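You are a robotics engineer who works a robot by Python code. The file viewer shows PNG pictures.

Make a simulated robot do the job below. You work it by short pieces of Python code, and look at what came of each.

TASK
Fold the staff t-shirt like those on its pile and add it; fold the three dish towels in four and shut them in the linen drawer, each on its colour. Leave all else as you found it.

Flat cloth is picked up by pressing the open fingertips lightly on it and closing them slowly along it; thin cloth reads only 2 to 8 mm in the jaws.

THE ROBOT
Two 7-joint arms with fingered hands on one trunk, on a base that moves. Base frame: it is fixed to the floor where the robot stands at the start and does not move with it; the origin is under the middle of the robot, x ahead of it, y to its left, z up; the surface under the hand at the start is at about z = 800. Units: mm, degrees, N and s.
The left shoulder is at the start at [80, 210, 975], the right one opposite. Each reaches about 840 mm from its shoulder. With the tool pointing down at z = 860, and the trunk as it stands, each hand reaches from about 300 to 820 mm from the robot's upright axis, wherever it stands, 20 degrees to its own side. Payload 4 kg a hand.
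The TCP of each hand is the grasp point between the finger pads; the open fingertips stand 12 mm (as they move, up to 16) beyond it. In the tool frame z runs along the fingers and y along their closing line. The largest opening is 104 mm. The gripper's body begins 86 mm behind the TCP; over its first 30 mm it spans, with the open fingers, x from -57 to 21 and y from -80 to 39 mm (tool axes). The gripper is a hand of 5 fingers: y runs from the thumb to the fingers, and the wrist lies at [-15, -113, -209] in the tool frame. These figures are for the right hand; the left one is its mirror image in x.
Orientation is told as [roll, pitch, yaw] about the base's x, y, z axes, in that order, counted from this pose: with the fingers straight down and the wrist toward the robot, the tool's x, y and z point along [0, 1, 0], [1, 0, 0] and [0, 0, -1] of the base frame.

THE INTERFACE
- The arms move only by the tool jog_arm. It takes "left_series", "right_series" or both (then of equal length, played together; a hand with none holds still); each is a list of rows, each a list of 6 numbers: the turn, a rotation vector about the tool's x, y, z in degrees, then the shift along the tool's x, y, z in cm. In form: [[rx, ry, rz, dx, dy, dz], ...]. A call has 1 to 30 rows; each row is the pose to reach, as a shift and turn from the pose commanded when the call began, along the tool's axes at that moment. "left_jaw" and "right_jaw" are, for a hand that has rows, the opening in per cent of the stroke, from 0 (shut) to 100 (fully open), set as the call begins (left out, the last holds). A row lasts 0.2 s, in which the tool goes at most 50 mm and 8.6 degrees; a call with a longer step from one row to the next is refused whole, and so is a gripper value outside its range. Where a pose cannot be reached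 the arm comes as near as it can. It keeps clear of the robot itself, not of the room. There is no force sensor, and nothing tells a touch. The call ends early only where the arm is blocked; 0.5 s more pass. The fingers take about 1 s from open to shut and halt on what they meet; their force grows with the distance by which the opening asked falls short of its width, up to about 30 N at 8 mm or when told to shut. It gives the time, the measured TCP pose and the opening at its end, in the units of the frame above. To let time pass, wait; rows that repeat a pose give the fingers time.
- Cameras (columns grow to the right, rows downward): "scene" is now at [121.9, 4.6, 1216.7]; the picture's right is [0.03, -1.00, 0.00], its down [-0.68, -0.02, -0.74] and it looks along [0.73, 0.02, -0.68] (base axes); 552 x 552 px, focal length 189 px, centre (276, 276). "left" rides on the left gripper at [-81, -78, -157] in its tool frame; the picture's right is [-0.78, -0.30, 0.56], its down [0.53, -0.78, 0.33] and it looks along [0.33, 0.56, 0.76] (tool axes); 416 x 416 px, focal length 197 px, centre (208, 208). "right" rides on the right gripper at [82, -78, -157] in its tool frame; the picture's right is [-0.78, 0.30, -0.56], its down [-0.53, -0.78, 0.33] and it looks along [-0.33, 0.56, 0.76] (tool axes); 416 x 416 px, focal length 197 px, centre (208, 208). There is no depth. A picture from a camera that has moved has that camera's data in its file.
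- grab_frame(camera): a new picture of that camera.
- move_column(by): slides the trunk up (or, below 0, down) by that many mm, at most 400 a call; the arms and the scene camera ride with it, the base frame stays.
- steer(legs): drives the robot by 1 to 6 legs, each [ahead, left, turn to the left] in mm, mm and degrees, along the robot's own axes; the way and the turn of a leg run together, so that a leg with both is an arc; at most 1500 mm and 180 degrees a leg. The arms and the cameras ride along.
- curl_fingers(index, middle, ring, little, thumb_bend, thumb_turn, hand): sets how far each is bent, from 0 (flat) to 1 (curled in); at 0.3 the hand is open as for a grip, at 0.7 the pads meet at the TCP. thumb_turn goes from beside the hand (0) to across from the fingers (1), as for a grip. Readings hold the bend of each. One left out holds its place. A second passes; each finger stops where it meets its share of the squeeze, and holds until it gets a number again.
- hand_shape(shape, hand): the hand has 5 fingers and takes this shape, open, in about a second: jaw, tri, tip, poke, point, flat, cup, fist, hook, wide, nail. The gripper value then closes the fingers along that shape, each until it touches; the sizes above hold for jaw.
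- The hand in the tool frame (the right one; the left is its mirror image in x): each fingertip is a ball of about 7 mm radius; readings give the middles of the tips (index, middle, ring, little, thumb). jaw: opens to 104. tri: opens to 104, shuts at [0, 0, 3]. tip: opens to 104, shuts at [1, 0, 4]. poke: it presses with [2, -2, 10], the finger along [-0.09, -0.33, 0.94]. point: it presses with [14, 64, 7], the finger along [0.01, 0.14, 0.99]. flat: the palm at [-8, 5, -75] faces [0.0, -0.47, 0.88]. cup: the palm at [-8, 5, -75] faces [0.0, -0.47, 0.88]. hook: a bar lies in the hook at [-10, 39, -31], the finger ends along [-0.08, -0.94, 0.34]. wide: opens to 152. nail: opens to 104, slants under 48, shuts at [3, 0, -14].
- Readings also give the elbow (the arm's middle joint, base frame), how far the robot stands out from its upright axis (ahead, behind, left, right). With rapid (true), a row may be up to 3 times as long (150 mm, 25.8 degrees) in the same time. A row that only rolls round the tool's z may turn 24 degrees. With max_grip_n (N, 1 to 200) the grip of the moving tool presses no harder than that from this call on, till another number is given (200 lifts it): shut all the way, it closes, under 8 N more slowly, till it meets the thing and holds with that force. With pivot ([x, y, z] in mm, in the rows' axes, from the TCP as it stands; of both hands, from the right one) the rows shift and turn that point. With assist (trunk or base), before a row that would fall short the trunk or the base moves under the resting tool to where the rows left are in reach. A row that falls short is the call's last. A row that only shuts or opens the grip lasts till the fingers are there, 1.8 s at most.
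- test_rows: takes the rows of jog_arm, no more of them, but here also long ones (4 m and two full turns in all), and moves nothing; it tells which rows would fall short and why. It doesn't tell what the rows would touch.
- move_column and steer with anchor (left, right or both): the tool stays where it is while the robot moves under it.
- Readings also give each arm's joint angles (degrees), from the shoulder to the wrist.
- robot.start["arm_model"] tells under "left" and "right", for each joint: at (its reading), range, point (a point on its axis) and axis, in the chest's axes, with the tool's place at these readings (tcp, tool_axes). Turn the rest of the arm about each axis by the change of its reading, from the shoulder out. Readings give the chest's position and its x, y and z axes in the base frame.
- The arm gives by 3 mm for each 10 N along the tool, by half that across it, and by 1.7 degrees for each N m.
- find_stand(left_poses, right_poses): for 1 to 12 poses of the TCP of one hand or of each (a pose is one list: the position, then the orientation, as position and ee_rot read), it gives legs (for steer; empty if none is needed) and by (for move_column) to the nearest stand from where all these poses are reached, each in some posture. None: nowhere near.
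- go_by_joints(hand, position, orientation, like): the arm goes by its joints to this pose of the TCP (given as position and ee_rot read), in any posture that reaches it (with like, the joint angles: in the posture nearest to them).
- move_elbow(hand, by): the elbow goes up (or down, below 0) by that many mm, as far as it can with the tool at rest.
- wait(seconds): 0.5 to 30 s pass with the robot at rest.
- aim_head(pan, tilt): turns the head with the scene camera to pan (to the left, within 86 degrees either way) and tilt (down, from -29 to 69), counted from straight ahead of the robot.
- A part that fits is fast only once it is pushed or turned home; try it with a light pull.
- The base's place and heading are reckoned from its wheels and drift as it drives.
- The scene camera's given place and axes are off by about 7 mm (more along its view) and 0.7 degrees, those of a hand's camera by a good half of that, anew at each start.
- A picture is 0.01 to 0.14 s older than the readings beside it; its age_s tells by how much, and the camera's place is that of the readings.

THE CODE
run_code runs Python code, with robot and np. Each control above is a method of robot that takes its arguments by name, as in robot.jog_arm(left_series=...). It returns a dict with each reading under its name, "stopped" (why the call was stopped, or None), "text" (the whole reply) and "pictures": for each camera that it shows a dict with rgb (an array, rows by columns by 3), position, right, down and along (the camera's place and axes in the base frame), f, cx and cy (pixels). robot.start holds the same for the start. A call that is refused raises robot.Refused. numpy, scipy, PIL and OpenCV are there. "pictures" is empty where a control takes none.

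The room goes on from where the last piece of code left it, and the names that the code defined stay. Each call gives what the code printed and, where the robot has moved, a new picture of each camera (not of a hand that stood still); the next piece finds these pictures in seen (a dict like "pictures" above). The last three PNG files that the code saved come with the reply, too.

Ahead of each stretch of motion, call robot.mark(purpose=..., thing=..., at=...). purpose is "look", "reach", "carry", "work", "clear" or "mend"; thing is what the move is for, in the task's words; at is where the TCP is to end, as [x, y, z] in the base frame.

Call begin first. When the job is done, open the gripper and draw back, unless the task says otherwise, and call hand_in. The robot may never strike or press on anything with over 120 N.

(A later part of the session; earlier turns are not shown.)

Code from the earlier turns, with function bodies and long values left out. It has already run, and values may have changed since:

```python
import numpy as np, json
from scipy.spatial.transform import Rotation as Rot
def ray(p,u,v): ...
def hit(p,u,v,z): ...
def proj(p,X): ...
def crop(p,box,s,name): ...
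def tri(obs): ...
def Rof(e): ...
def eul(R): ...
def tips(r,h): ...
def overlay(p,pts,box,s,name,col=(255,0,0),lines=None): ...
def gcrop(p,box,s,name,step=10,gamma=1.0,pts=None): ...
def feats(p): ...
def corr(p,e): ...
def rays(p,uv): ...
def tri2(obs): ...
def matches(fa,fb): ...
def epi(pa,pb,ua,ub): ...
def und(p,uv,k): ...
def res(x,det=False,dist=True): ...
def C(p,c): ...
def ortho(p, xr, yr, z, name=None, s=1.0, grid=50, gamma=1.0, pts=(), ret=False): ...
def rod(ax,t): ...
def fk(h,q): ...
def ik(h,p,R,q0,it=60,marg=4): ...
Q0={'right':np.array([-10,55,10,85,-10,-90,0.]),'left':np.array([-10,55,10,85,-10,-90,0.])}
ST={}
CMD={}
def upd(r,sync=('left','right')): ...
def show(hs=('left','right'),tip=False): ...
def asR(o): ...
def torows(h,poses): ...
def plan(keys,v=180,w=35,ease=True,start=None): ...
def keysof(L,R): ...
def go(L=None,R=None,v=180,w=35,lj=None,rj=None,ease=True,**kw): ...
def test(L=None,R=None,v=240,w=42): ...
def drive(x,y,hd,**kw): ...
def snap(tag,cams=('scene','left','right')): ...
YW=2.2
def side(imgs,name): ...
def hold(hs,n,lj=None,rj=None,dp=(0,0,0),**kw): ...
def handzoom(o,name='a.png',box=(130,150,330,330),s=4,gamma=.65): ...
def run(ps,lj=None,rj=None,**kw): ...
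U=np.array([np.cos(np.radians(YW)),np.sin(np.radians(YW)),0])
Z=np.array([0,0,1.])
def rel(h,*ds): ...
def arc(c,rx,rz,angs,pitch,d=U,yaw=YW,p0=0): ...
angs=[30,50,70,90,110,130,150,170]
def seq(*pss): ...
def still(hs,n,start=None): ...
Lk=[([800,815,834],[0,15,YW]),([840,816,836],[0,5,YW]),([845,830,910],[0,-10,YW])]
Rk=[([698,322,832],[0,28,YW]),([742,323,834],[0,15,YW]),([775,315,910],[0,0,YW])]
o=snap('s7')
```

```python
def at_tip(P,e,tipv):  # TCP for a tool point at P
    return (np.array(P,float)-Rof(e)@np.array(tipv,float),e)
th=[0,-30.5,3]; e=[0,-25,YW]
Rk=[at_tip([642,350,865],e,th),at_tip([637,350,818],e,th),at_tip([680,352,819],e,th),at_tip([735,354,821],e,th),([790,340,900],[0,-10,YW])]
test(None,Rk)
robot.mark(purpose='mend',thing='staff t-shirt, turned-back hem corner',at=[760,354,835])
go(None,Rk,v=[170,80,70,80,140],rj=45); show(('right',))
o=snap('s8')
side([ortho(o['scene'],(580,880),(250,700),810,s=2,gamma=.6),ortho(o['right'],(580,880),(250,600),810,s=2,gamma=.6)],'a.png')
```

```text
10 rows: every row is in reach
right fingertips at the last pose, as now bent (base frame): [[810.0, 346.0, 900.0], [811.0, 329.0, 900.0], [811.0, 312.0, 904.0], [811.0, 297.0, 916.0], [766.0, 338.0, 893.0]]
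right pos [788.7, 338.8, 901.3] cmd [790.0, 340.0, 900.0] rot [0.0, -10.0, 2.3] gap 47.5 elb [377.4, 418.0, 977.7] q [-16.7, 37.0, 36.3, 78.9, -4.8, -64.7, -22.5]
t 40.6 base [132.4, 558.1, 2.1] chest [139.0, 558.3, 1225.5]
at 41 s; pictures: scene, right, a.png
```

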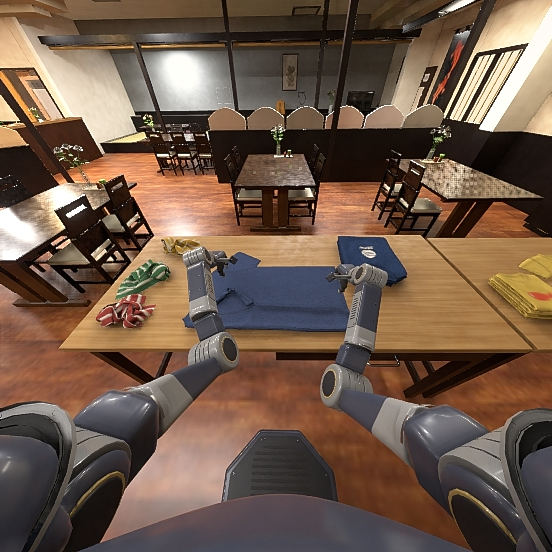

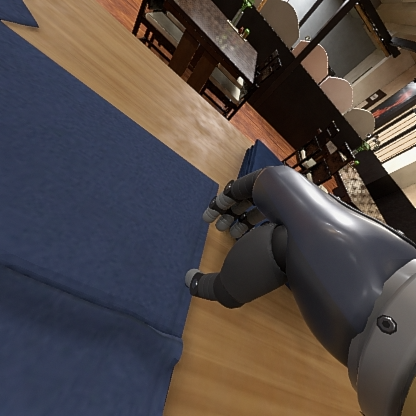

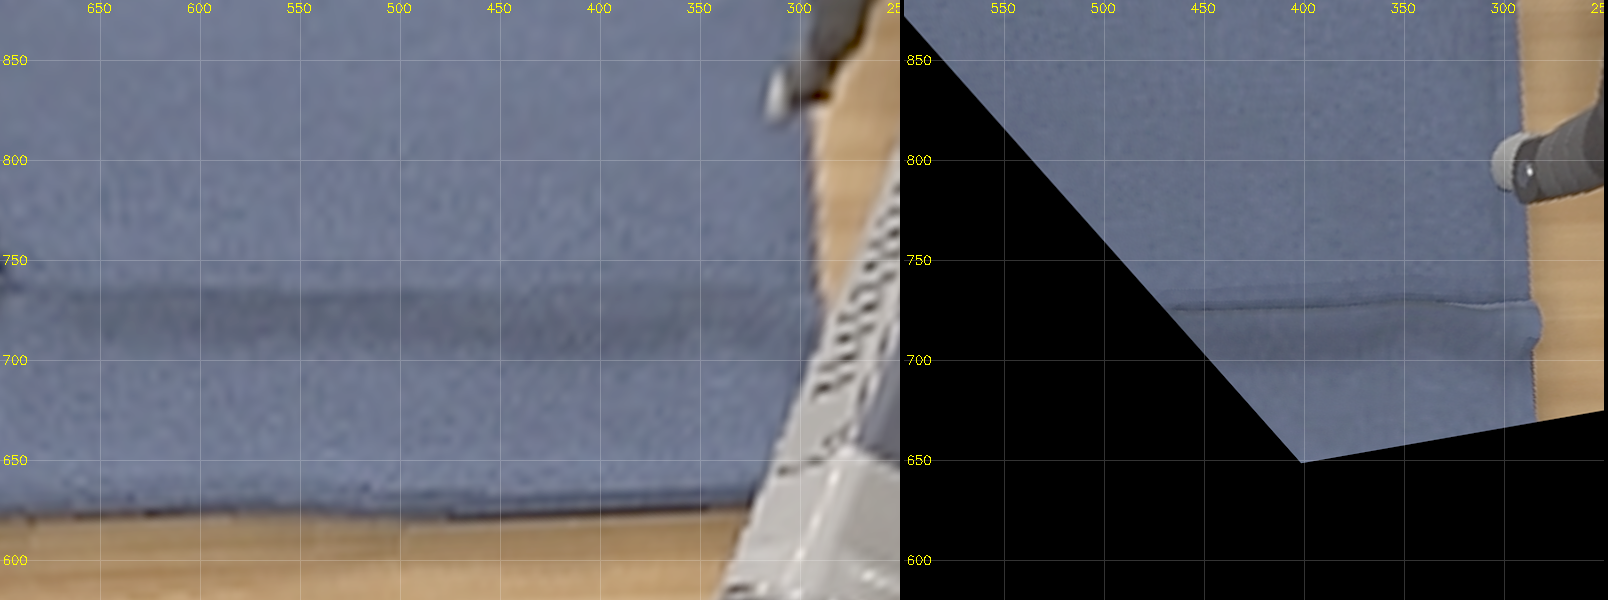

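```python
robot.mark(purpose='reach',thing='staff t-shirt, far sleeve and hem corner',at=[995,335,815])
upd(robot.steer(legs=[[245,0,0]])); show()
o=snap('s9')
ortho(o['scene'],(500,1250),(150,1150),803,'a.png',s=1.3,grid=50,gamma=.7)
side([ortho(o['left'],(900,1200),(650,950),802,s=2.5,gamma=.7),ortho(o['right'],(850,1150),(200,500),802,s=2.5,gamma=.7)],'b.png')
```

```text
left pos [1088.2, 839.8, 911.4] cmd [1088.2, 839.8, 911.4] rot [-0.1, -10.1, 2.4] gap 29.8 elb [667.2, 739.3, 1022.1] q [-10.4, 50.3, 34.4, 58.2, -10.2, -57.0, -21.5]
right pos [1031.1, 346.7, 902.1] cmd [1031.1, 346.7, 902.1] rot [0.0, -10.0, 2.3] gap 47.5 elb [622.1, 425.8, 977.6] q [-16.7, 37.0, 36.2, 78.8, -4.8, -64.6, -22.5]
t 43.3 base [380.2, 569.3, 1.9] chest [382.0, 568.0, 1225.7]
at 43 s; pictures: scene, right, left, a.png, b.png
```

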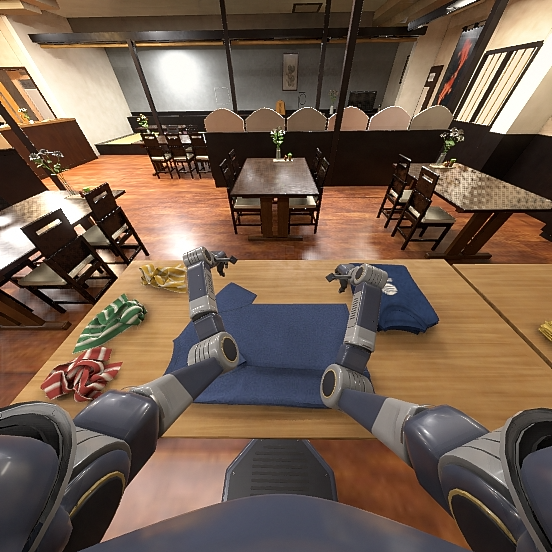

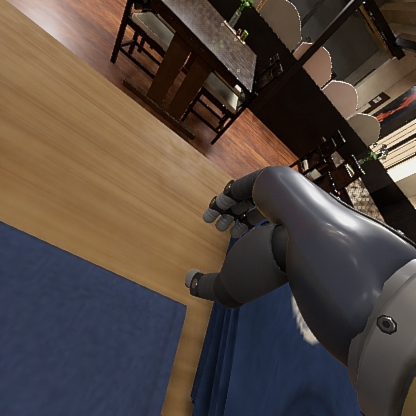

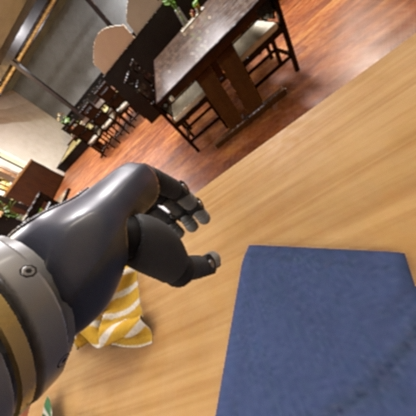

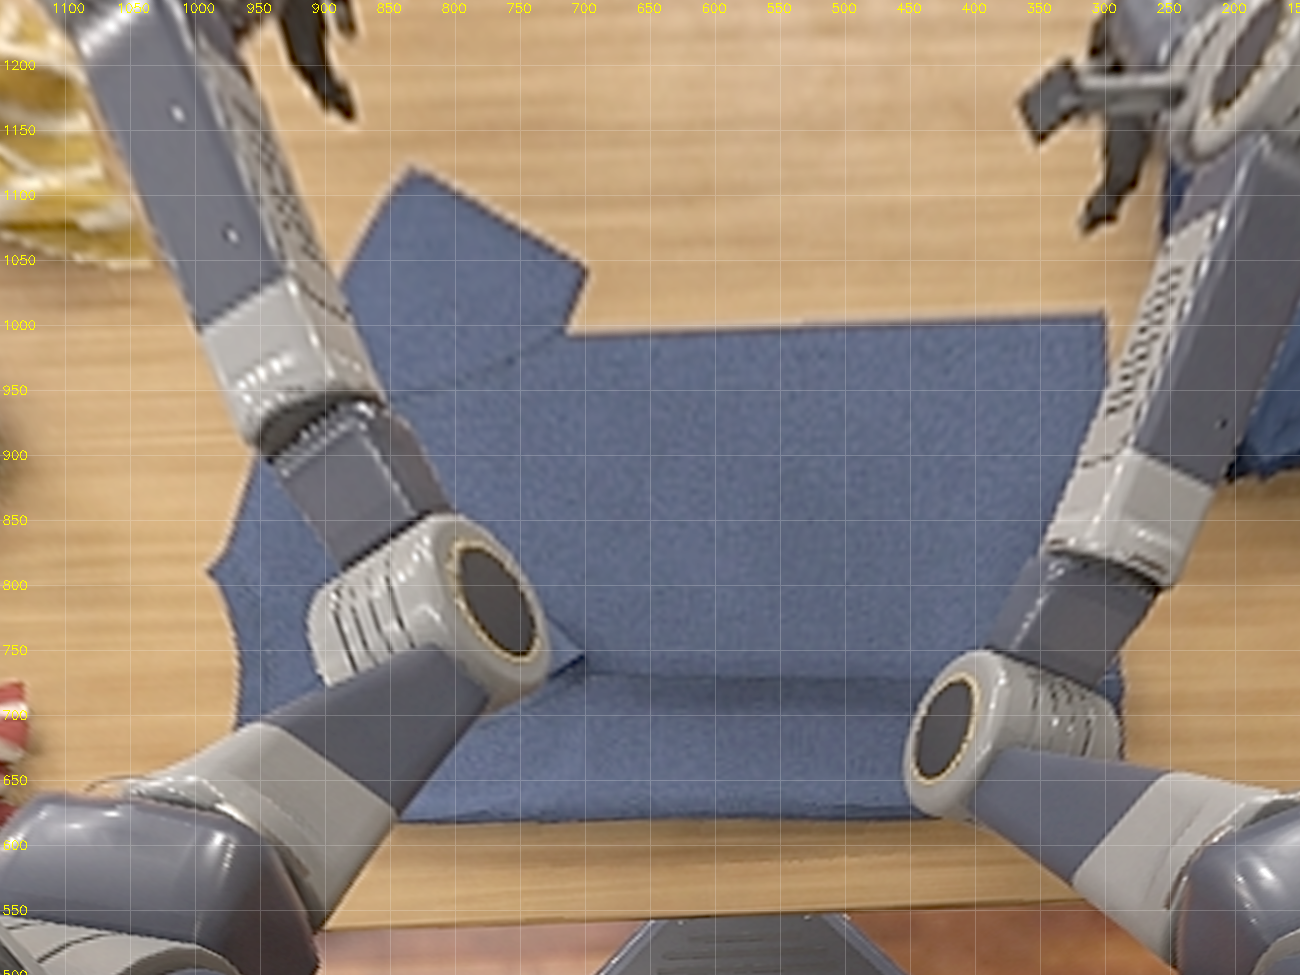

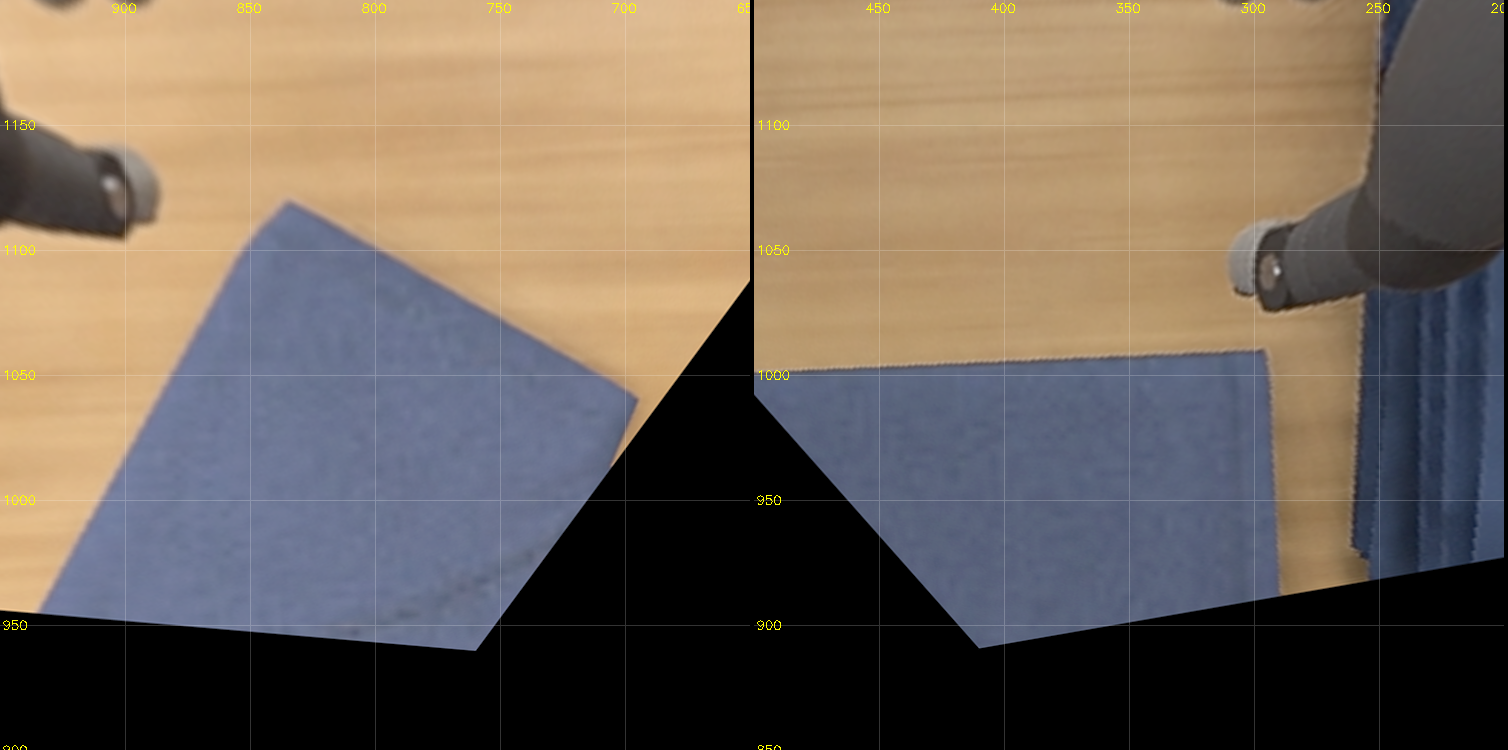

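```python
E0=[0,0,YW]
Lk=[([1093,829,840],E0),([1093,829,811.5],E0)]
Rk=[([991,333,840],E0),([991,333,811.5],E0)]
test(Lk,Rk)
go(Lk,Rk,v=[120,50],lj=28,rj=28); show(tip=True)
robot.mark(purpose='work',thing='staff t-shirt, pinch far sleeve and hem corner',at=[980,333,812])
hold(('left','right'),5,lj=0,rj=0,dp=-10*U,max_grip_n=7.5); show(tip=True)
go(rel('left',6*Z,34*Z-8*U),rel('right',6*Z,22*Z-4*U),v=[30,70],lj=0,rj=0,max_grip_n=30); show()
o=snap('s10'); handzoom(o,'b.png')
ortho(o['scene'],(500,1250),(150,1150),803,'a.png',s=1.3,grid=50,gamma=.7)
```

```text
3 rows: every row is in reach
left fingertips at the last pose, as now bent (base frame): [[1116.0, 822.0, 808.0], [1115.0, 839.0, 808.0], [1115.0, 856.0, 810.0], [1116.0, 871.0, 823.0], [1071.0, 827.0, 808.0]]
right fingertips at the last pose, as now bent (base frame): [[1023.0, 341.0, 807.0], [1024.0, 324.0, 807.0], [1024.0, 307.0, 810.0], [1027.0, 292.0, 823.0], [960.0, 333.0, 808.0]]
left pos [1094.2, 826.0, 811.7] cmd [1093.0, 829.0, 811.5] rot [-0.2, -0.2, 2.5] gap 30.7 elb [686.5, 758.4, 1040.1] q [-4.6, 55.3, 32.1, 31.7, -16.5, -46.9, -15.5]
   tips [[-5.7, 21.3, 4.4], [10.5, 22.1, 3.8], [28.3, 21.8, 1.4], [42.9, 24.6, -12.7], [-0.4, -23.0, 3.0]] low z [800.4, 800.9, 803.3, 817.3, 801.6]
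right pos [991.2, 334.8, 814.9] cmd [991.0, 333.0, 811.5] rot [0.1, 0.0, 2.2] gap 27.3 elb [602.5, 414.2, 962.8] q [-15.0, 31.7, 36.8, 72.4, -4.8, -63.7, -22.8]
   tips [[5.9, 20.8, 4.4], [-11.2, 20.6, 3.0], [-28.4, 21.8, 1.0], [-43.0, 23.3, -11.8], [-0.1, -22.0, 3.5]] low z [803.5, 804.9, 806.9, 819.6, 804.4]
t 45.0 base [380.1, 569.3, 1.9] chest [379.9, 568.7, 1224.5]
left pos [1084.4, 826.9, 813.8] cmd [1083.0, 828.6, 811.5] rot [-0.2, -0.2, 2.2] gap 0.0 elb [678.7, 755.1, 1029.3] q [-6.2, 52.6, 32.5, 37.2, -15.3, -49.3, -16.3]
   tips [[-6.8, 3.6, 3.9], [11.1, 1.6, 5.2], [27.8, 0.4, 0.7], [42.7, 1.9, -11.8], [0.7, -9.9, 4.4]] low z [802.9, 801.6, 806.0, 818.5, 802.4]
right pos [983.0, 333.9, 814.9] cmd [981.0, 332.6, 811.5] rot [0.1, -0.2, 2.1] gap 0.0 elb [593.5, 413.1, 957.6] q [-15.6, 30.1, 36.9, 74.8, -4.0, -64.4, -22.7]
   tips [[5.9, 5.4, 4.9], [-11.1, 3.5, 4.0], [-27.5, -0.1, 1.1], [-42.6, 2.9, -12.5], [0.1, -10.5, 3.8]] low z [803.0, 803.9, 806.8, 820.3, 804.1]
t 46.5 base [380.2, 569.3, 1.9] chest [380.0, 569.0, 1224.4]
left pos [1074.4, 827.2, 847.0] cmd [1075.0, 828.3, 845.5] rot [-0.2, -0.1, 2.2] gap 0.0 elb [672.0, 743.2, 1024.4] q [-8.3, 51.4, 32.4, 46.5, -14.4, -56.9, -17.0]
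right pos [978.4, 333.7, 833.1] cmd [977.0, 332.5, 833.5] rot [0.0, 0.1, 2.2] gap 0.0 elb [591.3, 415.2, 955.3] q [-16.0, 30.0, 36.6, 78.9, -4.2, -68.6, -22.2]
t 47.9 base [380.2, 569.3, 1.9] chest [382.1, 568.8, 1225.5]
at 48 s; pictures: scene, right, left, b.png, a.png
```

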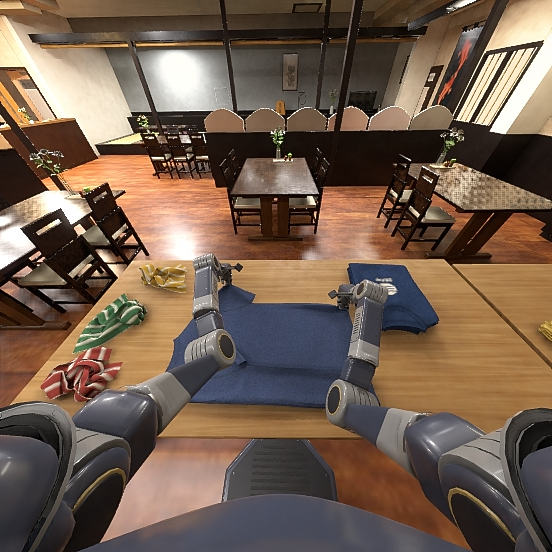

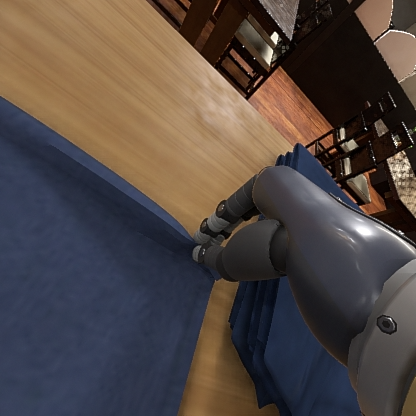

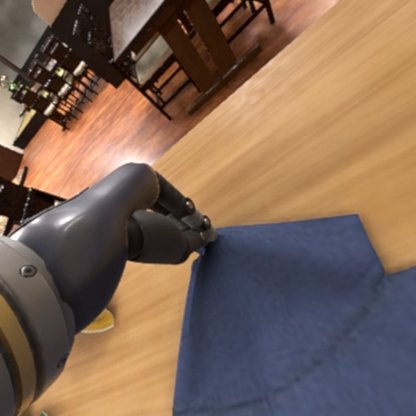

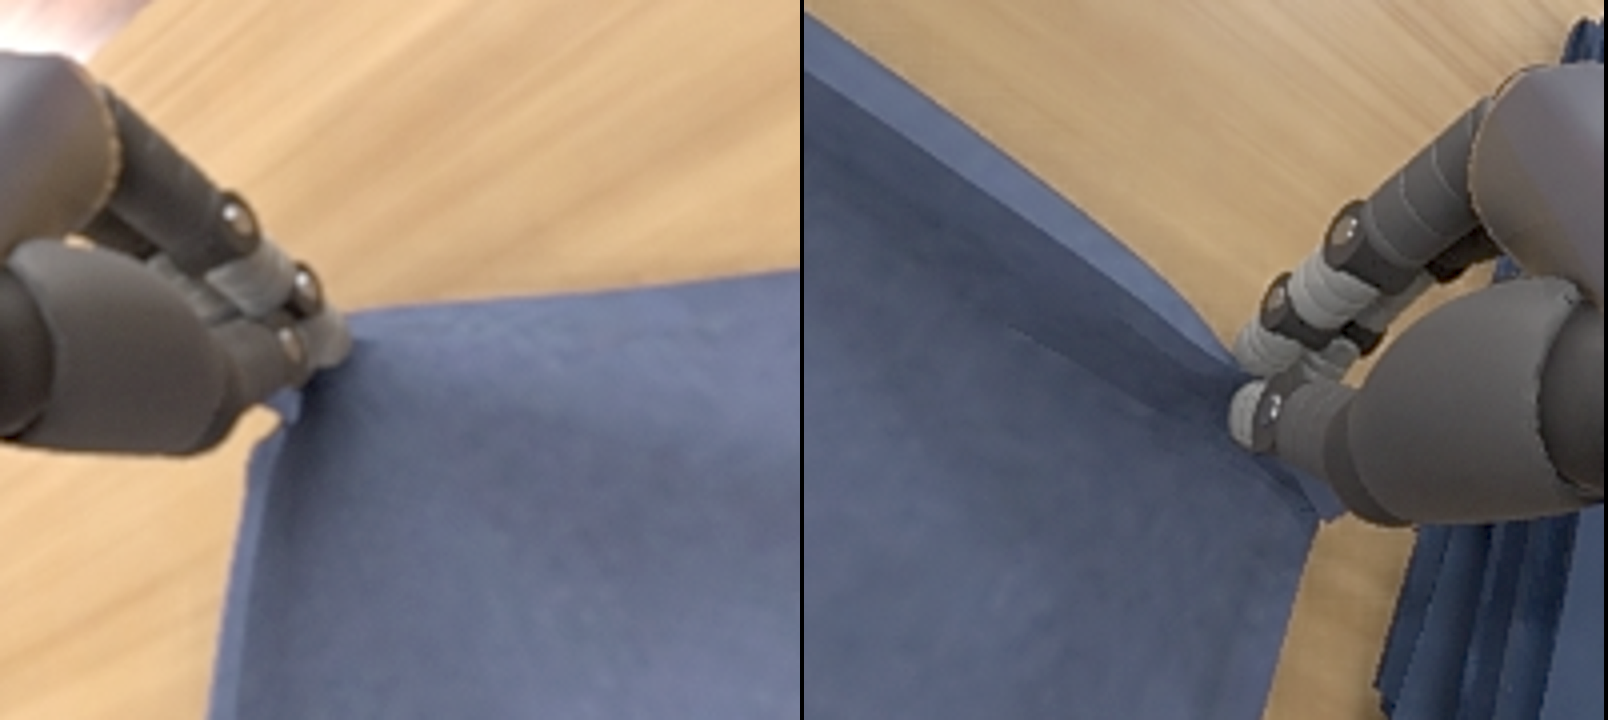

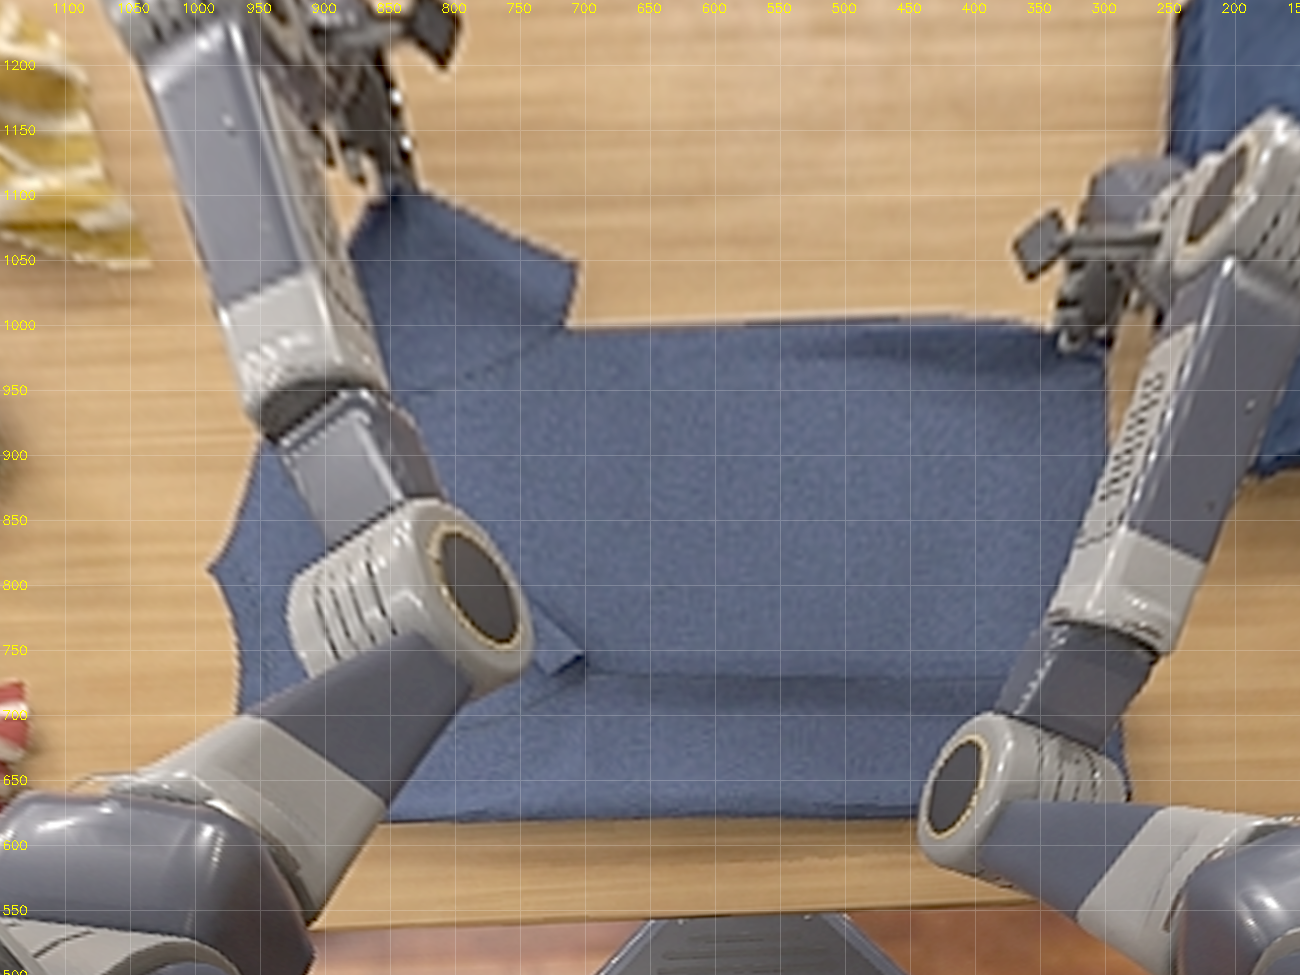

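```python
angs=[30,50,70,90,110,130,150,170]
Lk=arc([887,821,813],191,183,angs,-35,d=-U)
Rk=arc([897,329,820],78,80,angs,-50,d=-U)
Lk[-1]=(np.array([699,814,842]),Lk[-1][1]); Rk[-1]=(np.array([820,326,830]),Rk[-1][1])
test(Lk,Rk)
robot.mark(purpose='work',thing='staff t-shirt, fold the far side',at=[699,814,842])
go(Lk,Rk,v=150); show()
o=snap('s11'); handzoom(o,'b.png')
ortho(o['scene'],(500,1100),(150,1150),812,'a.png',s=1.4,grid=50,gamma=.6)
```

```text
12 rows: every row is in reach
left fingertips at the last pose, as now bent (base frame): [[703.0, 806.0, 839.0], [705.0, 824.0, 839.0], [699.0, 840.0, 840.0], [693.0, 855.0, 852.0], [702.0, 812.0, 842.0]]
right fingertips at the last pose, as now bent (base frame): [[828.0, 334.0, 830.0], [829.0, 319.0, 831.0], [823.0, 299.0, 828.0], [815.0, 284.0, 839.0], [819.0, 328.0, 820.0]]
left pos [700.2, 814.6, 842.7] cmd [699.0, 814.0, 842.0] rot [-0.1, -35.0, 2.5] gap 0.0 elb [204.7, 806.0, 1054.0] q [-8.5, -51.7, 10.5, 116.6, -1.8, 6.4, 10.4]
right pos [823.7, 326.0, 827.2] cmd [820.0, 326.0, 830.0] rot [0.3, -49.8, 1.7] gap 0.0 elb [312.0, 276.3, 981.5] q [-29.4, -32.6, 24.2, 95.3, 21.5, 21.3, -6.6]
t 52.9 base [380.2, 569.3, 1.9] chest [379.6, 567.4, 1226.2]
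at 53 s; pictures: scene, right, left, b.png, a.png
```

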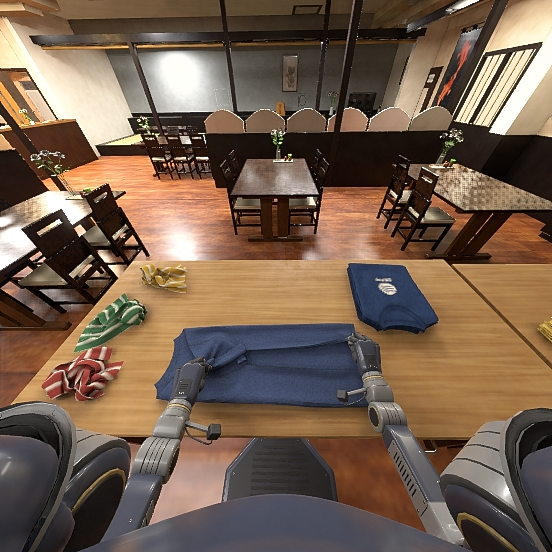

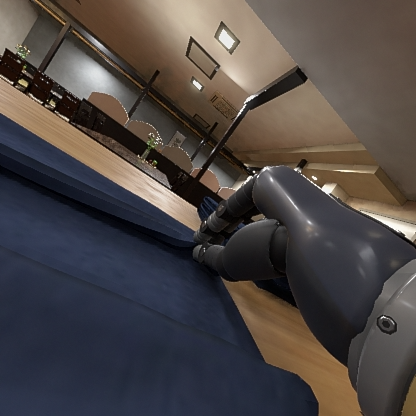

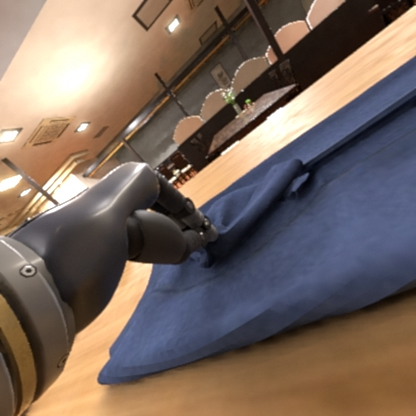

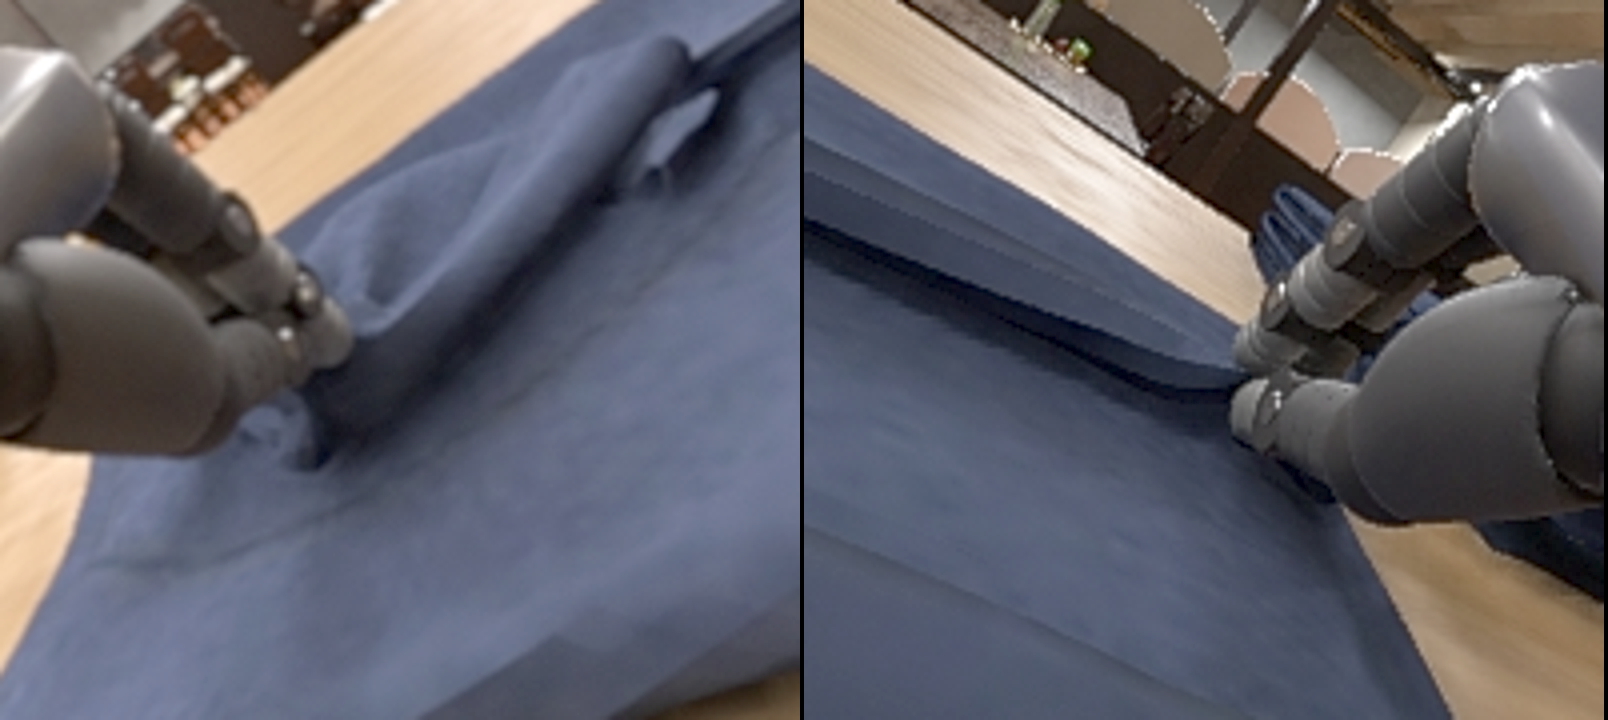

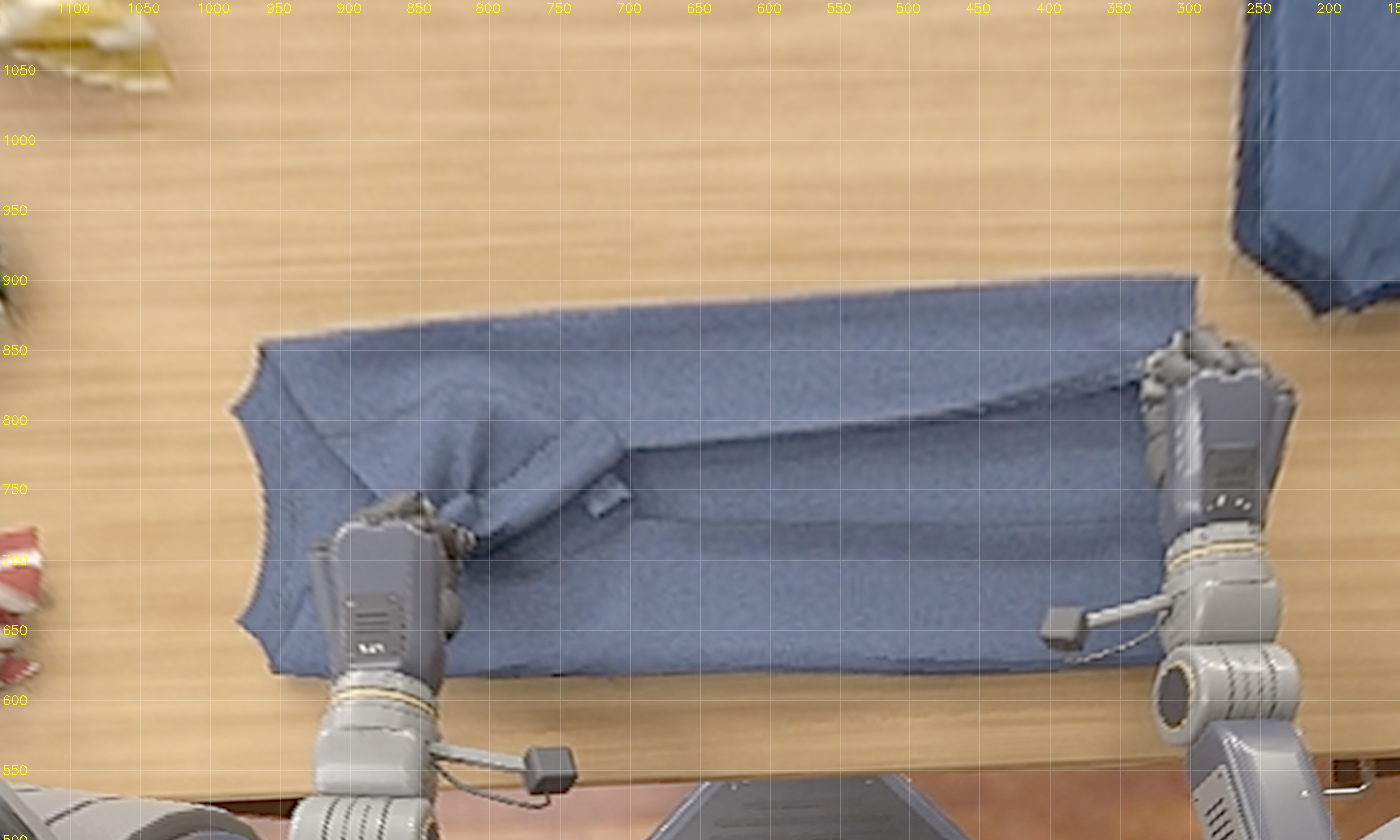

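```python
robot.mark(purpose='clear',thing='staff t-shirt, far side',at=[660,830,930])
Lk=[([690,814,844],[0,-32,YW]),([668,813,850],[0,-25,YW]),([660,830,930],[0,-10,YW])]
Rk=[([808,326,831],[0,-42,YW]),([775,325,834],[0,-30,YW]),([765,320,930],[0,-10,YW])]
test(Lk,Rk)
run(seq(still(('left','right'),1),plan(keysof(Lk,Rk),v=[50,70,140])),lj=16,rj=14); show()
o=snap('s12')
ortho(o['scene'],(500,1100),(150,1150),812,'a.png',s=1.4,grid=50,gamma=.6)
```

```text
6 rows: left hand would fall short: row 6 (row 6: the arm would meet the robot's body; short by 8.0 mm and 1.0 degrees; the last pose is in reach with the trunk moved by 50.0 mm; with assist the robot looks for a place from which the rows are in reach)
left fingertips at the last pose, as now bent (base frame): [[662.0, 822.0, 925.0], [666.0, 840.0, 925.0], [660.0, 857.0, 928.0], [659.0, 872.0, 941.0], [663.0, 829.0, 929.0]]
right fingertips at the last pose, as now bent (base frame): [[772.0, 328.0, 926.0], [773.0, 314.0, 925.0], [766.0, 293.0, 928.0], [768.0, 278.0, 942.0], [758.0, 322.0, 924.0]]
NOTE ["left hand out of reach, approached as far as the arm can: row 9 (row 9: the arm would meet the robot's body; short by 8.0 mm and 1.0 degrees)"]
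left pos [662.6, 827.3, 920.6] cmd [660.0, 830.0, 930.0] rot [-0.2, -10.9, 2.2] gap 17.1 elb [217.9, 893.9, 1076.5] q [-29.9, -57.1, 33.6, 144.3, 15.9, -45.1, 16.3]
right pos [765.1, 320.2, 929.1] cmd [765.0, 320.0, 930.0] rot [-0.1, -9.9, 2.0] gap 12.2 elb [376.8, 333.6, 936.5] q [-22.3, -14.9, 40.1, 134.0, 19.5, -75.7, -9.7]
t 55.9 base [380.2, 569.3, 1.9] chest [380.1, 567.9, 1226.7]
at 56 s; pictures: scene, right, left, a.png
```

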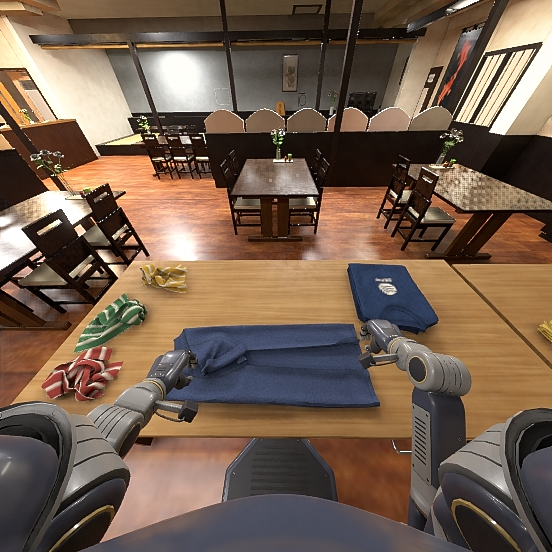

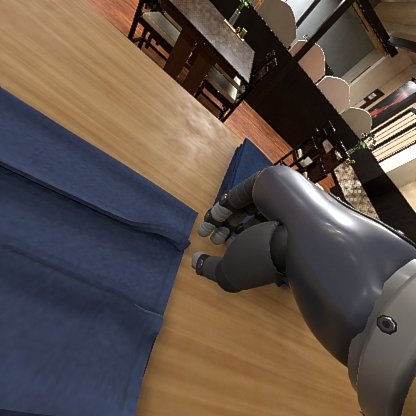

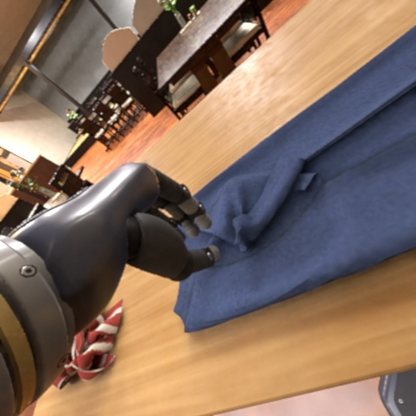

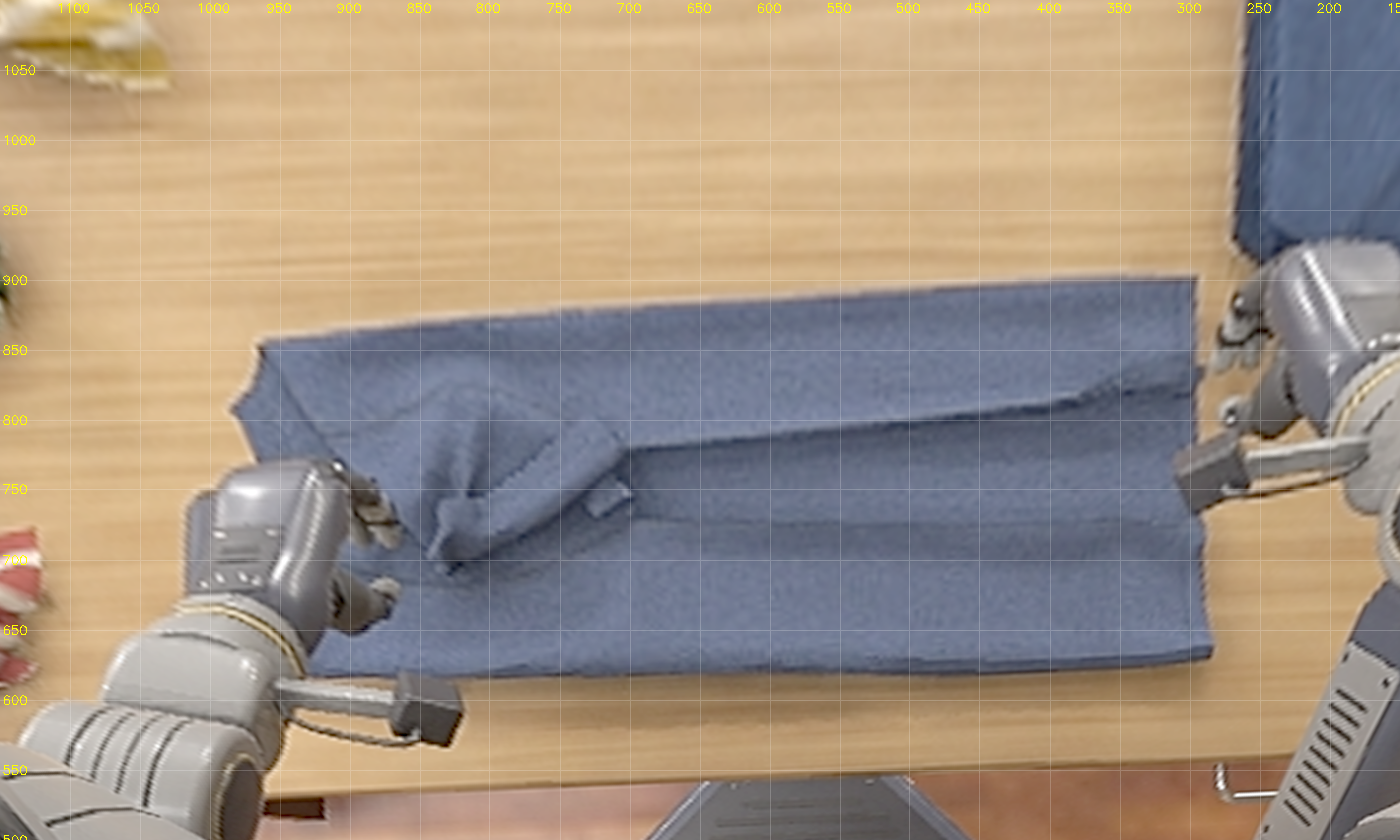

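```python
CMD['left']=(np.array(ST['left_position'],float),Rof(ST['left_ee_rot']))
def test(L=None,R=None,v=240,w=42,quiet=False):
    ps=plan(keysof(L,R),v,w); N=len(next(iter(ps.values()))); idx=np.unique(np.linspace(0,N-1,min(N,30)).round().astype(int))
    r=robot.test_rows(**{h+'_series':torows(h,[p[i] for i in idx]) for h,p in ps.items()}); t=r['text'].split('\n')
    t=[l for l in t if 'fingertips at the last' not in l]; ok=t[0].startswith('every row')
    if not quiet or not ok: print(N,'rows:',' | '.join(t))
    return ok
def tgo(L=None,R=None,**kw):
    if not test(L,R,quiet=True): raise RuntimeError('not in reach, nothing moved')
    return go(L,R,**kw)
def simk(h,keys,base,sh,q0=None):
    q=Q0[h] if q0 is None else q0; Rb=Rot.from_euler('z',base[2],degrees=True).as_matrix(); out=[]
    for p,e in keys:
        pl=Rb.T@(np.array(p,float)-[base[0],base[1],sh]); q,err,P=ik(h,pl,Rb.T@asR(e),q)
        out.append((round(err),q.round().astype(int).tolist(),'elb',P[3].round().astype(int).tolist(),'wr',P[5].round().astype(int).tolist()))
    return out
def rx(yaw,roll): return Rot.from_euler('x',roll,degrees=True).as_matrix()@Rof([0,0,yaw])
LK=[([634,952,812],rx(-85,0)),([636,800,1000],rx(-88,5)),([642,630,1130],rx(-90,10)),([650,460,1000],rx(-90,10)),([658,300,835],rx(-90,10))]
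RK=[([826,956,812],rx(85,0)),([830,800,1000],rx(88,15)),([836,630,1130],rx(90,30)),([844,460,1000],rx(90,35)),([852,305,835],rx(90,35))]
for base,sh in (((385,670,2),1226),((385,640,8),1226)):
    print(base,sh)
    for x in simk('left',LK,base,sh): print(' L',x)
    for x in simk('right',RK,base,sh): print(' R',x)
print(robot.find_stand(left_poses=[list(p)+eul(R).tolist() for p,R in LK],right_poses=[list(p)+eul(R).tolist() for p,R in RK])['text'])
```

```text
(385, 670, 2) 1226
 L (0, [-54, -24, 78, 105, 61, -107, -97], 'elb', [-12, 299, -272], 'wr', [268, 387, -205])
 L (16, [-103, -62, 95, 137, 91, -83, -32], 'elb', [118, 471, -142], 'wr', [258, 236, -17])
 L (166, [-103, -62, 100, 143, 94, -61, -20], 'elb', [118, 470, -143], 'wr', [229, 230, 1])
 L (0, [-74, 48, 19, 88, 1, -111, -34], 'elb', [129, 6, -216], 'wr', [275, -144, 0])
 L (0, [-72, 61, 16, 26, 0, -62, -30], 'elb', [149, -33, -164], 'wr', [278, -304, -165])
 R (0, [-42, 52, -7, 34, 31, -57, -45], 'elb', [245, -62, -201], 'wr', [452, 156, -205])
 R (0, [-21, 40, -3, 86, 46, -93, -45], 'elb', [243, -148, -243], 'wr', [455, -50, -53])
 R (0, [19, 49, -16, 93, 87, -102, -41], 'elb', [278, -284, -212], 'wr', [457, -259, 28])
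 R (0, [55, 45, -42, 73, 105, -106, -77], 'elb', [182, -383, -223], 'wr', [459, -439, -120])
 R (13, [51, 60, -62, 12, 111, -111, -128], 'elb', [223, -420, -160], 'wr', [448, -585, -273])
(385, 640, 8) 1226
 L (3, [103, 22, -83, 98, 59, -111, -99], 'elb', [35, 310, -279], 'wr', [316, 387, -205])
 L (0, [62, 54, -74, 130, 89, -97, -33], 'elb', [172, 431, -179], 'wr', [295, 216, -8])
 L (0, [11, 92, -60, 112, 101, -90, 7], 'elb', [369, 283, 0], 'wr', [278, 27, 130])
 L (0, [-18, 82, -82, 90, 78, -71, 9], 'elb', [366, 137, -42], 'wr', [263, -143, 0])
 L (0, [-54, 69, -80, 33, 76, -51, -13], 'elb', [256, -7, -109], 'wr', [248, -302, -165])
 R (0, [-40, 52, -6, 33, 28, -56, -42], 'elb', [251, -69, -200], 'wr', [470, 138, -205])
 R (0, [-20, 38, -1, 88, 43, -92, -43], 'elb', [238, -153, -248], 'wr', [451, -68, -53])
 R (0, [21, 46, -14, 99, 85, -102, -38], 'elb', [266, -288, -222], 'wr', [432, -276, 28])
 R (0, [61, 39, -39, 80, 101, -107, -73], 'elb', [154, -371, -243], 'wr', [415, -455, -120])
 R (0, [61, 57, -66, 18, 115, -111, -126], 'elb', [184, -435, -170], 'wr', [401, -609, -284])
legs: [[0.0, 75.0, 0.0], [0.0, 0.0, 15.0]]
by: -200.0
at 56 s; pictures: scene
```

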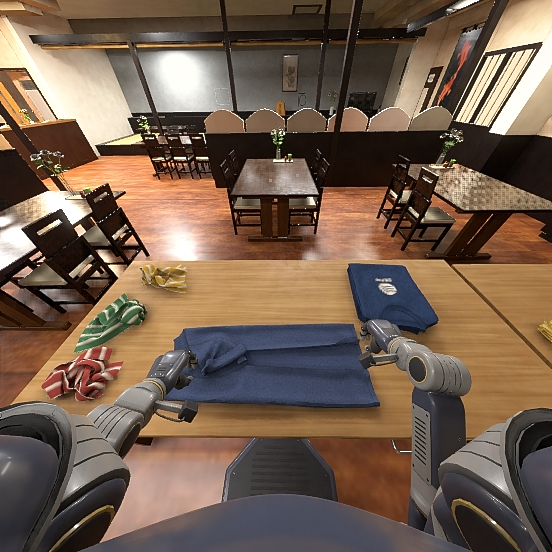

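```python
def chain(h,stages,sh,q):
    for base,keys in stages:
        Rb=Rot.from_euler('z',base[2],degrees=True).as_matrix()
        for p,e in keys:
            q,err,P=ik(h,Rb.T@(np.array(p,float)-[base[0],base[1],sh]),Rb.T@asR(e),q)
            print(' ',h[0],round(err),q.round().astype(int).tolist(),'elb',P[3].round().astype(int).tolist(),'wr',P[5].round().astype(int).tolist())
for bx,sh in ((300,1226),(320,1270)):
    print(bx,sh)
    b1=(bx-5,800,2);b2=(bx+5,550,2)
    chain('left',[(b1,[([634,952,812],rx(-70,0)),([636,860,930],rx(-72,0)),([640,755,1040],rx(-75,0))]),(b2,[([650,505,1040],rx(-75,0)),([655,400,950],rx(-85,5)),([658,300,835],rx(-90,15))])],sh,np.array(ST['left_joint angles']))
    chain('right',[(b1,[([826,956,812],rx(78,0)),([830,860,930],rx(80,10)),([834,755,1040],rx(85,25))]),(b2,[([844,505,1040],rx(85,25)),([848,400,950],rx(88,25)),([852,305,835],rx(90,25))])],sh,np.array(ST['right_joint angles']))
```

```text
300 1226
  l 0 [-96, -46, 67, 107, 68, -58, -46] elb [82, 432, -201] wr [323, 253, -205]
  l 77 [-103, -25, 82, 124, 57, -90, -26] elb [88, 338, -271] wr [293, 181, -116]
  l 0 [-5, 42, -31, 113, 47, -109, -9] elb [268, 202, -232] wr [332, 57, 23]
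  l 0 [4, 48, -43, 113, 55, -102, -4] elb [288, 239, -212] wr [332, 57, 23]
  l 0 [-8, 50, -57, 91, 51, -84, -10] elb [302, 194, -199] wr [353, -67, -58]
  l 0 [-34, 58, -59, 49, 54, -68, -19] elb [294, 86, -168] wr [361, -207, -160]
  r 0 [-35, 47, 18, 43, 18, -68, -60] elb [244, -88, -218] wr [523, 24, -205]
  r 0 [-25, 44, 21, 68, 30, -93, -63] elb [251, -123, -229] wr [527, -107, -110]
  r 0 [2, 49, 7, 72, 61, -107, -62] elb [290, -214, -213] wr [535, -256, -45]
  r 0 [8, 48, -5, 72, 68, -102, -60] elb [287, -243, -214] wr [535, -256, -45]
  r 0 [25, 46, -15, 58, 75, -104, -82] elb [260, -303, -221] wr [542, -361, -135]
  r 0 [32, 55, -22, 20, 75, -101, -115] elb [276, -341, -186] wr [546, -456, -249]
320 1270
  l 0 [-92, -47, 57, 104, 67, -49, -50] elb [70, 436, -196] wr [303, 253, -249]
  l 2 [-103, -3, 90, 120, 35, -97, -49] elb [62, 227, -299] wr [304, 163, -132]
  l 0 [-91, 71, 83, 117, -37, -107, -89] elb [53, -74, -99] wr [312, 58, -21]
  l 0 [-92, 79, 89, 117, -44, -102, -96] elb [50, -85, -57] wr [312, 58, -21]
  l 0 [-95, 74, 96, 92, -41, -83, -89] elb [33, -77, -83] wr [333, -66, -102]
  l 0 [-84, 65, 90, 48, -50, -63, -67] elb [88, -64, -125] wr [341, -207, -204]
  r 0 [-36, 43, 18, 42, 20, -62, -62] elb [227, -94, -233] wr [503, 24, -249]
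  r 0 [-26, 37, 21, 70, 32, -89, -66] elb [223, -131, -251] wr [507, -107, -154]
  r 0 [-4, 41, 16, 76, 55, -108, -67] elb [262, -192, -237] wr [515, -255, -89]
  r 0 [3, 41, 5, 76, 62, -104, -65] elb [258, -218, -240] wr [515, -255, -89]
  r 0 [22, 39, -6, 59, 67, -106, -87] elb [240, -277, -244] wr [522, -360, -179]
  r 0 [31, 52, -12, 16, 65, -100, -121] elb [270, -329, -199] wr [526, -455, -293]
at 56 s; pictures: none, as the robot has not moved
```

```python
robot.mark(purpose='reach',thing='staff t-shirt, shoulders',at=[634,952,815])
drive(300,800,2); show()
o=snap('s13')
ortho(o['scene'],(500,1000),(600,1100),806,'a.png',s=2,grid=50,gamma=.6)
Lk=[([630,960,880],rx(-70,0)),([634,952,812],rx(-70,0)),([636,860,930],rx(-72,0)),([640,755,1040],rx(-75,0))]
Rk=[([820,950,900],rx(78,0)),([826,956,812],rx(78,0)),([830,860,930],rx(80,10)),([834,755,1040],rx(85,25))]
test(Lk,Rk)
for q0 in ([30,20,-45,100,60,-80,-40],[0,10,-20,100,60,-80,-40]):
    chain('left',[((300,800,2),Lk)],1226,np.array(q0,float))
```

```text
left pos [587.1, 1049.0, 920.4] cmd [587.1, 1049.0, 920.4] rot [-0.2, -11.0, 2.0] gap 17.1 elb [141.5, 1118.1, 1077.4] q [-29.7, -57.2, 33.5, 144.3, 15.8, -44.8, 16.2]
right pos [687.4, 542.5, 930.1] cmd [687.4, 542.5, 930.1] rot [-0.2, -9.8, 1.8] gap 12.2 elb [297.7, 558.1, 939.6] q [-22.3, -14.8, 40.1, 134.0, 19.4, -75.8, -9.7]
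t 58.1 base [303.5, 795.9, 1.4] chest [303.1, 793.2, 1226.8]
29 rows: every row is in reach
  l 0 [56, 2, -44, 117, 41, -109, -66] elb [66, 216, -300] wr [315, 261, -137]
  l 0 [54, -6, -41, 108, 34, -99, -79] elb [41, 180, -297] wr [318, 253, -205]
  l 0 [43, 19, -62, 121, 46, -98, -33] elb [131, 283, -286] wr [321, 161, -87]
  l 0 [14, 57, -58, 114, 63, -92, 4] elb [312, 286, -171] wr [327, 57, 23]
  l 0 [21, 2, -9, 117, 40, -109, -67] elb [68, 208, -300] wr [315, 261, -137]
  l 0 [20, -4, -9, 108, 36, -97, -76] elb [38, 198, -297] wr [318, 253, -205]
  l 0 [11, 11, -24, 121, 38, -106, -42] elb [116, 225, -297] wr [321, 161, -87]
  l 0 [1, 45, -40, 114, 52, -105, -5] elb [280, 226, -221] wr [327, 57, 23]
at 58 s; pictures: scene, right, left, a.png
```

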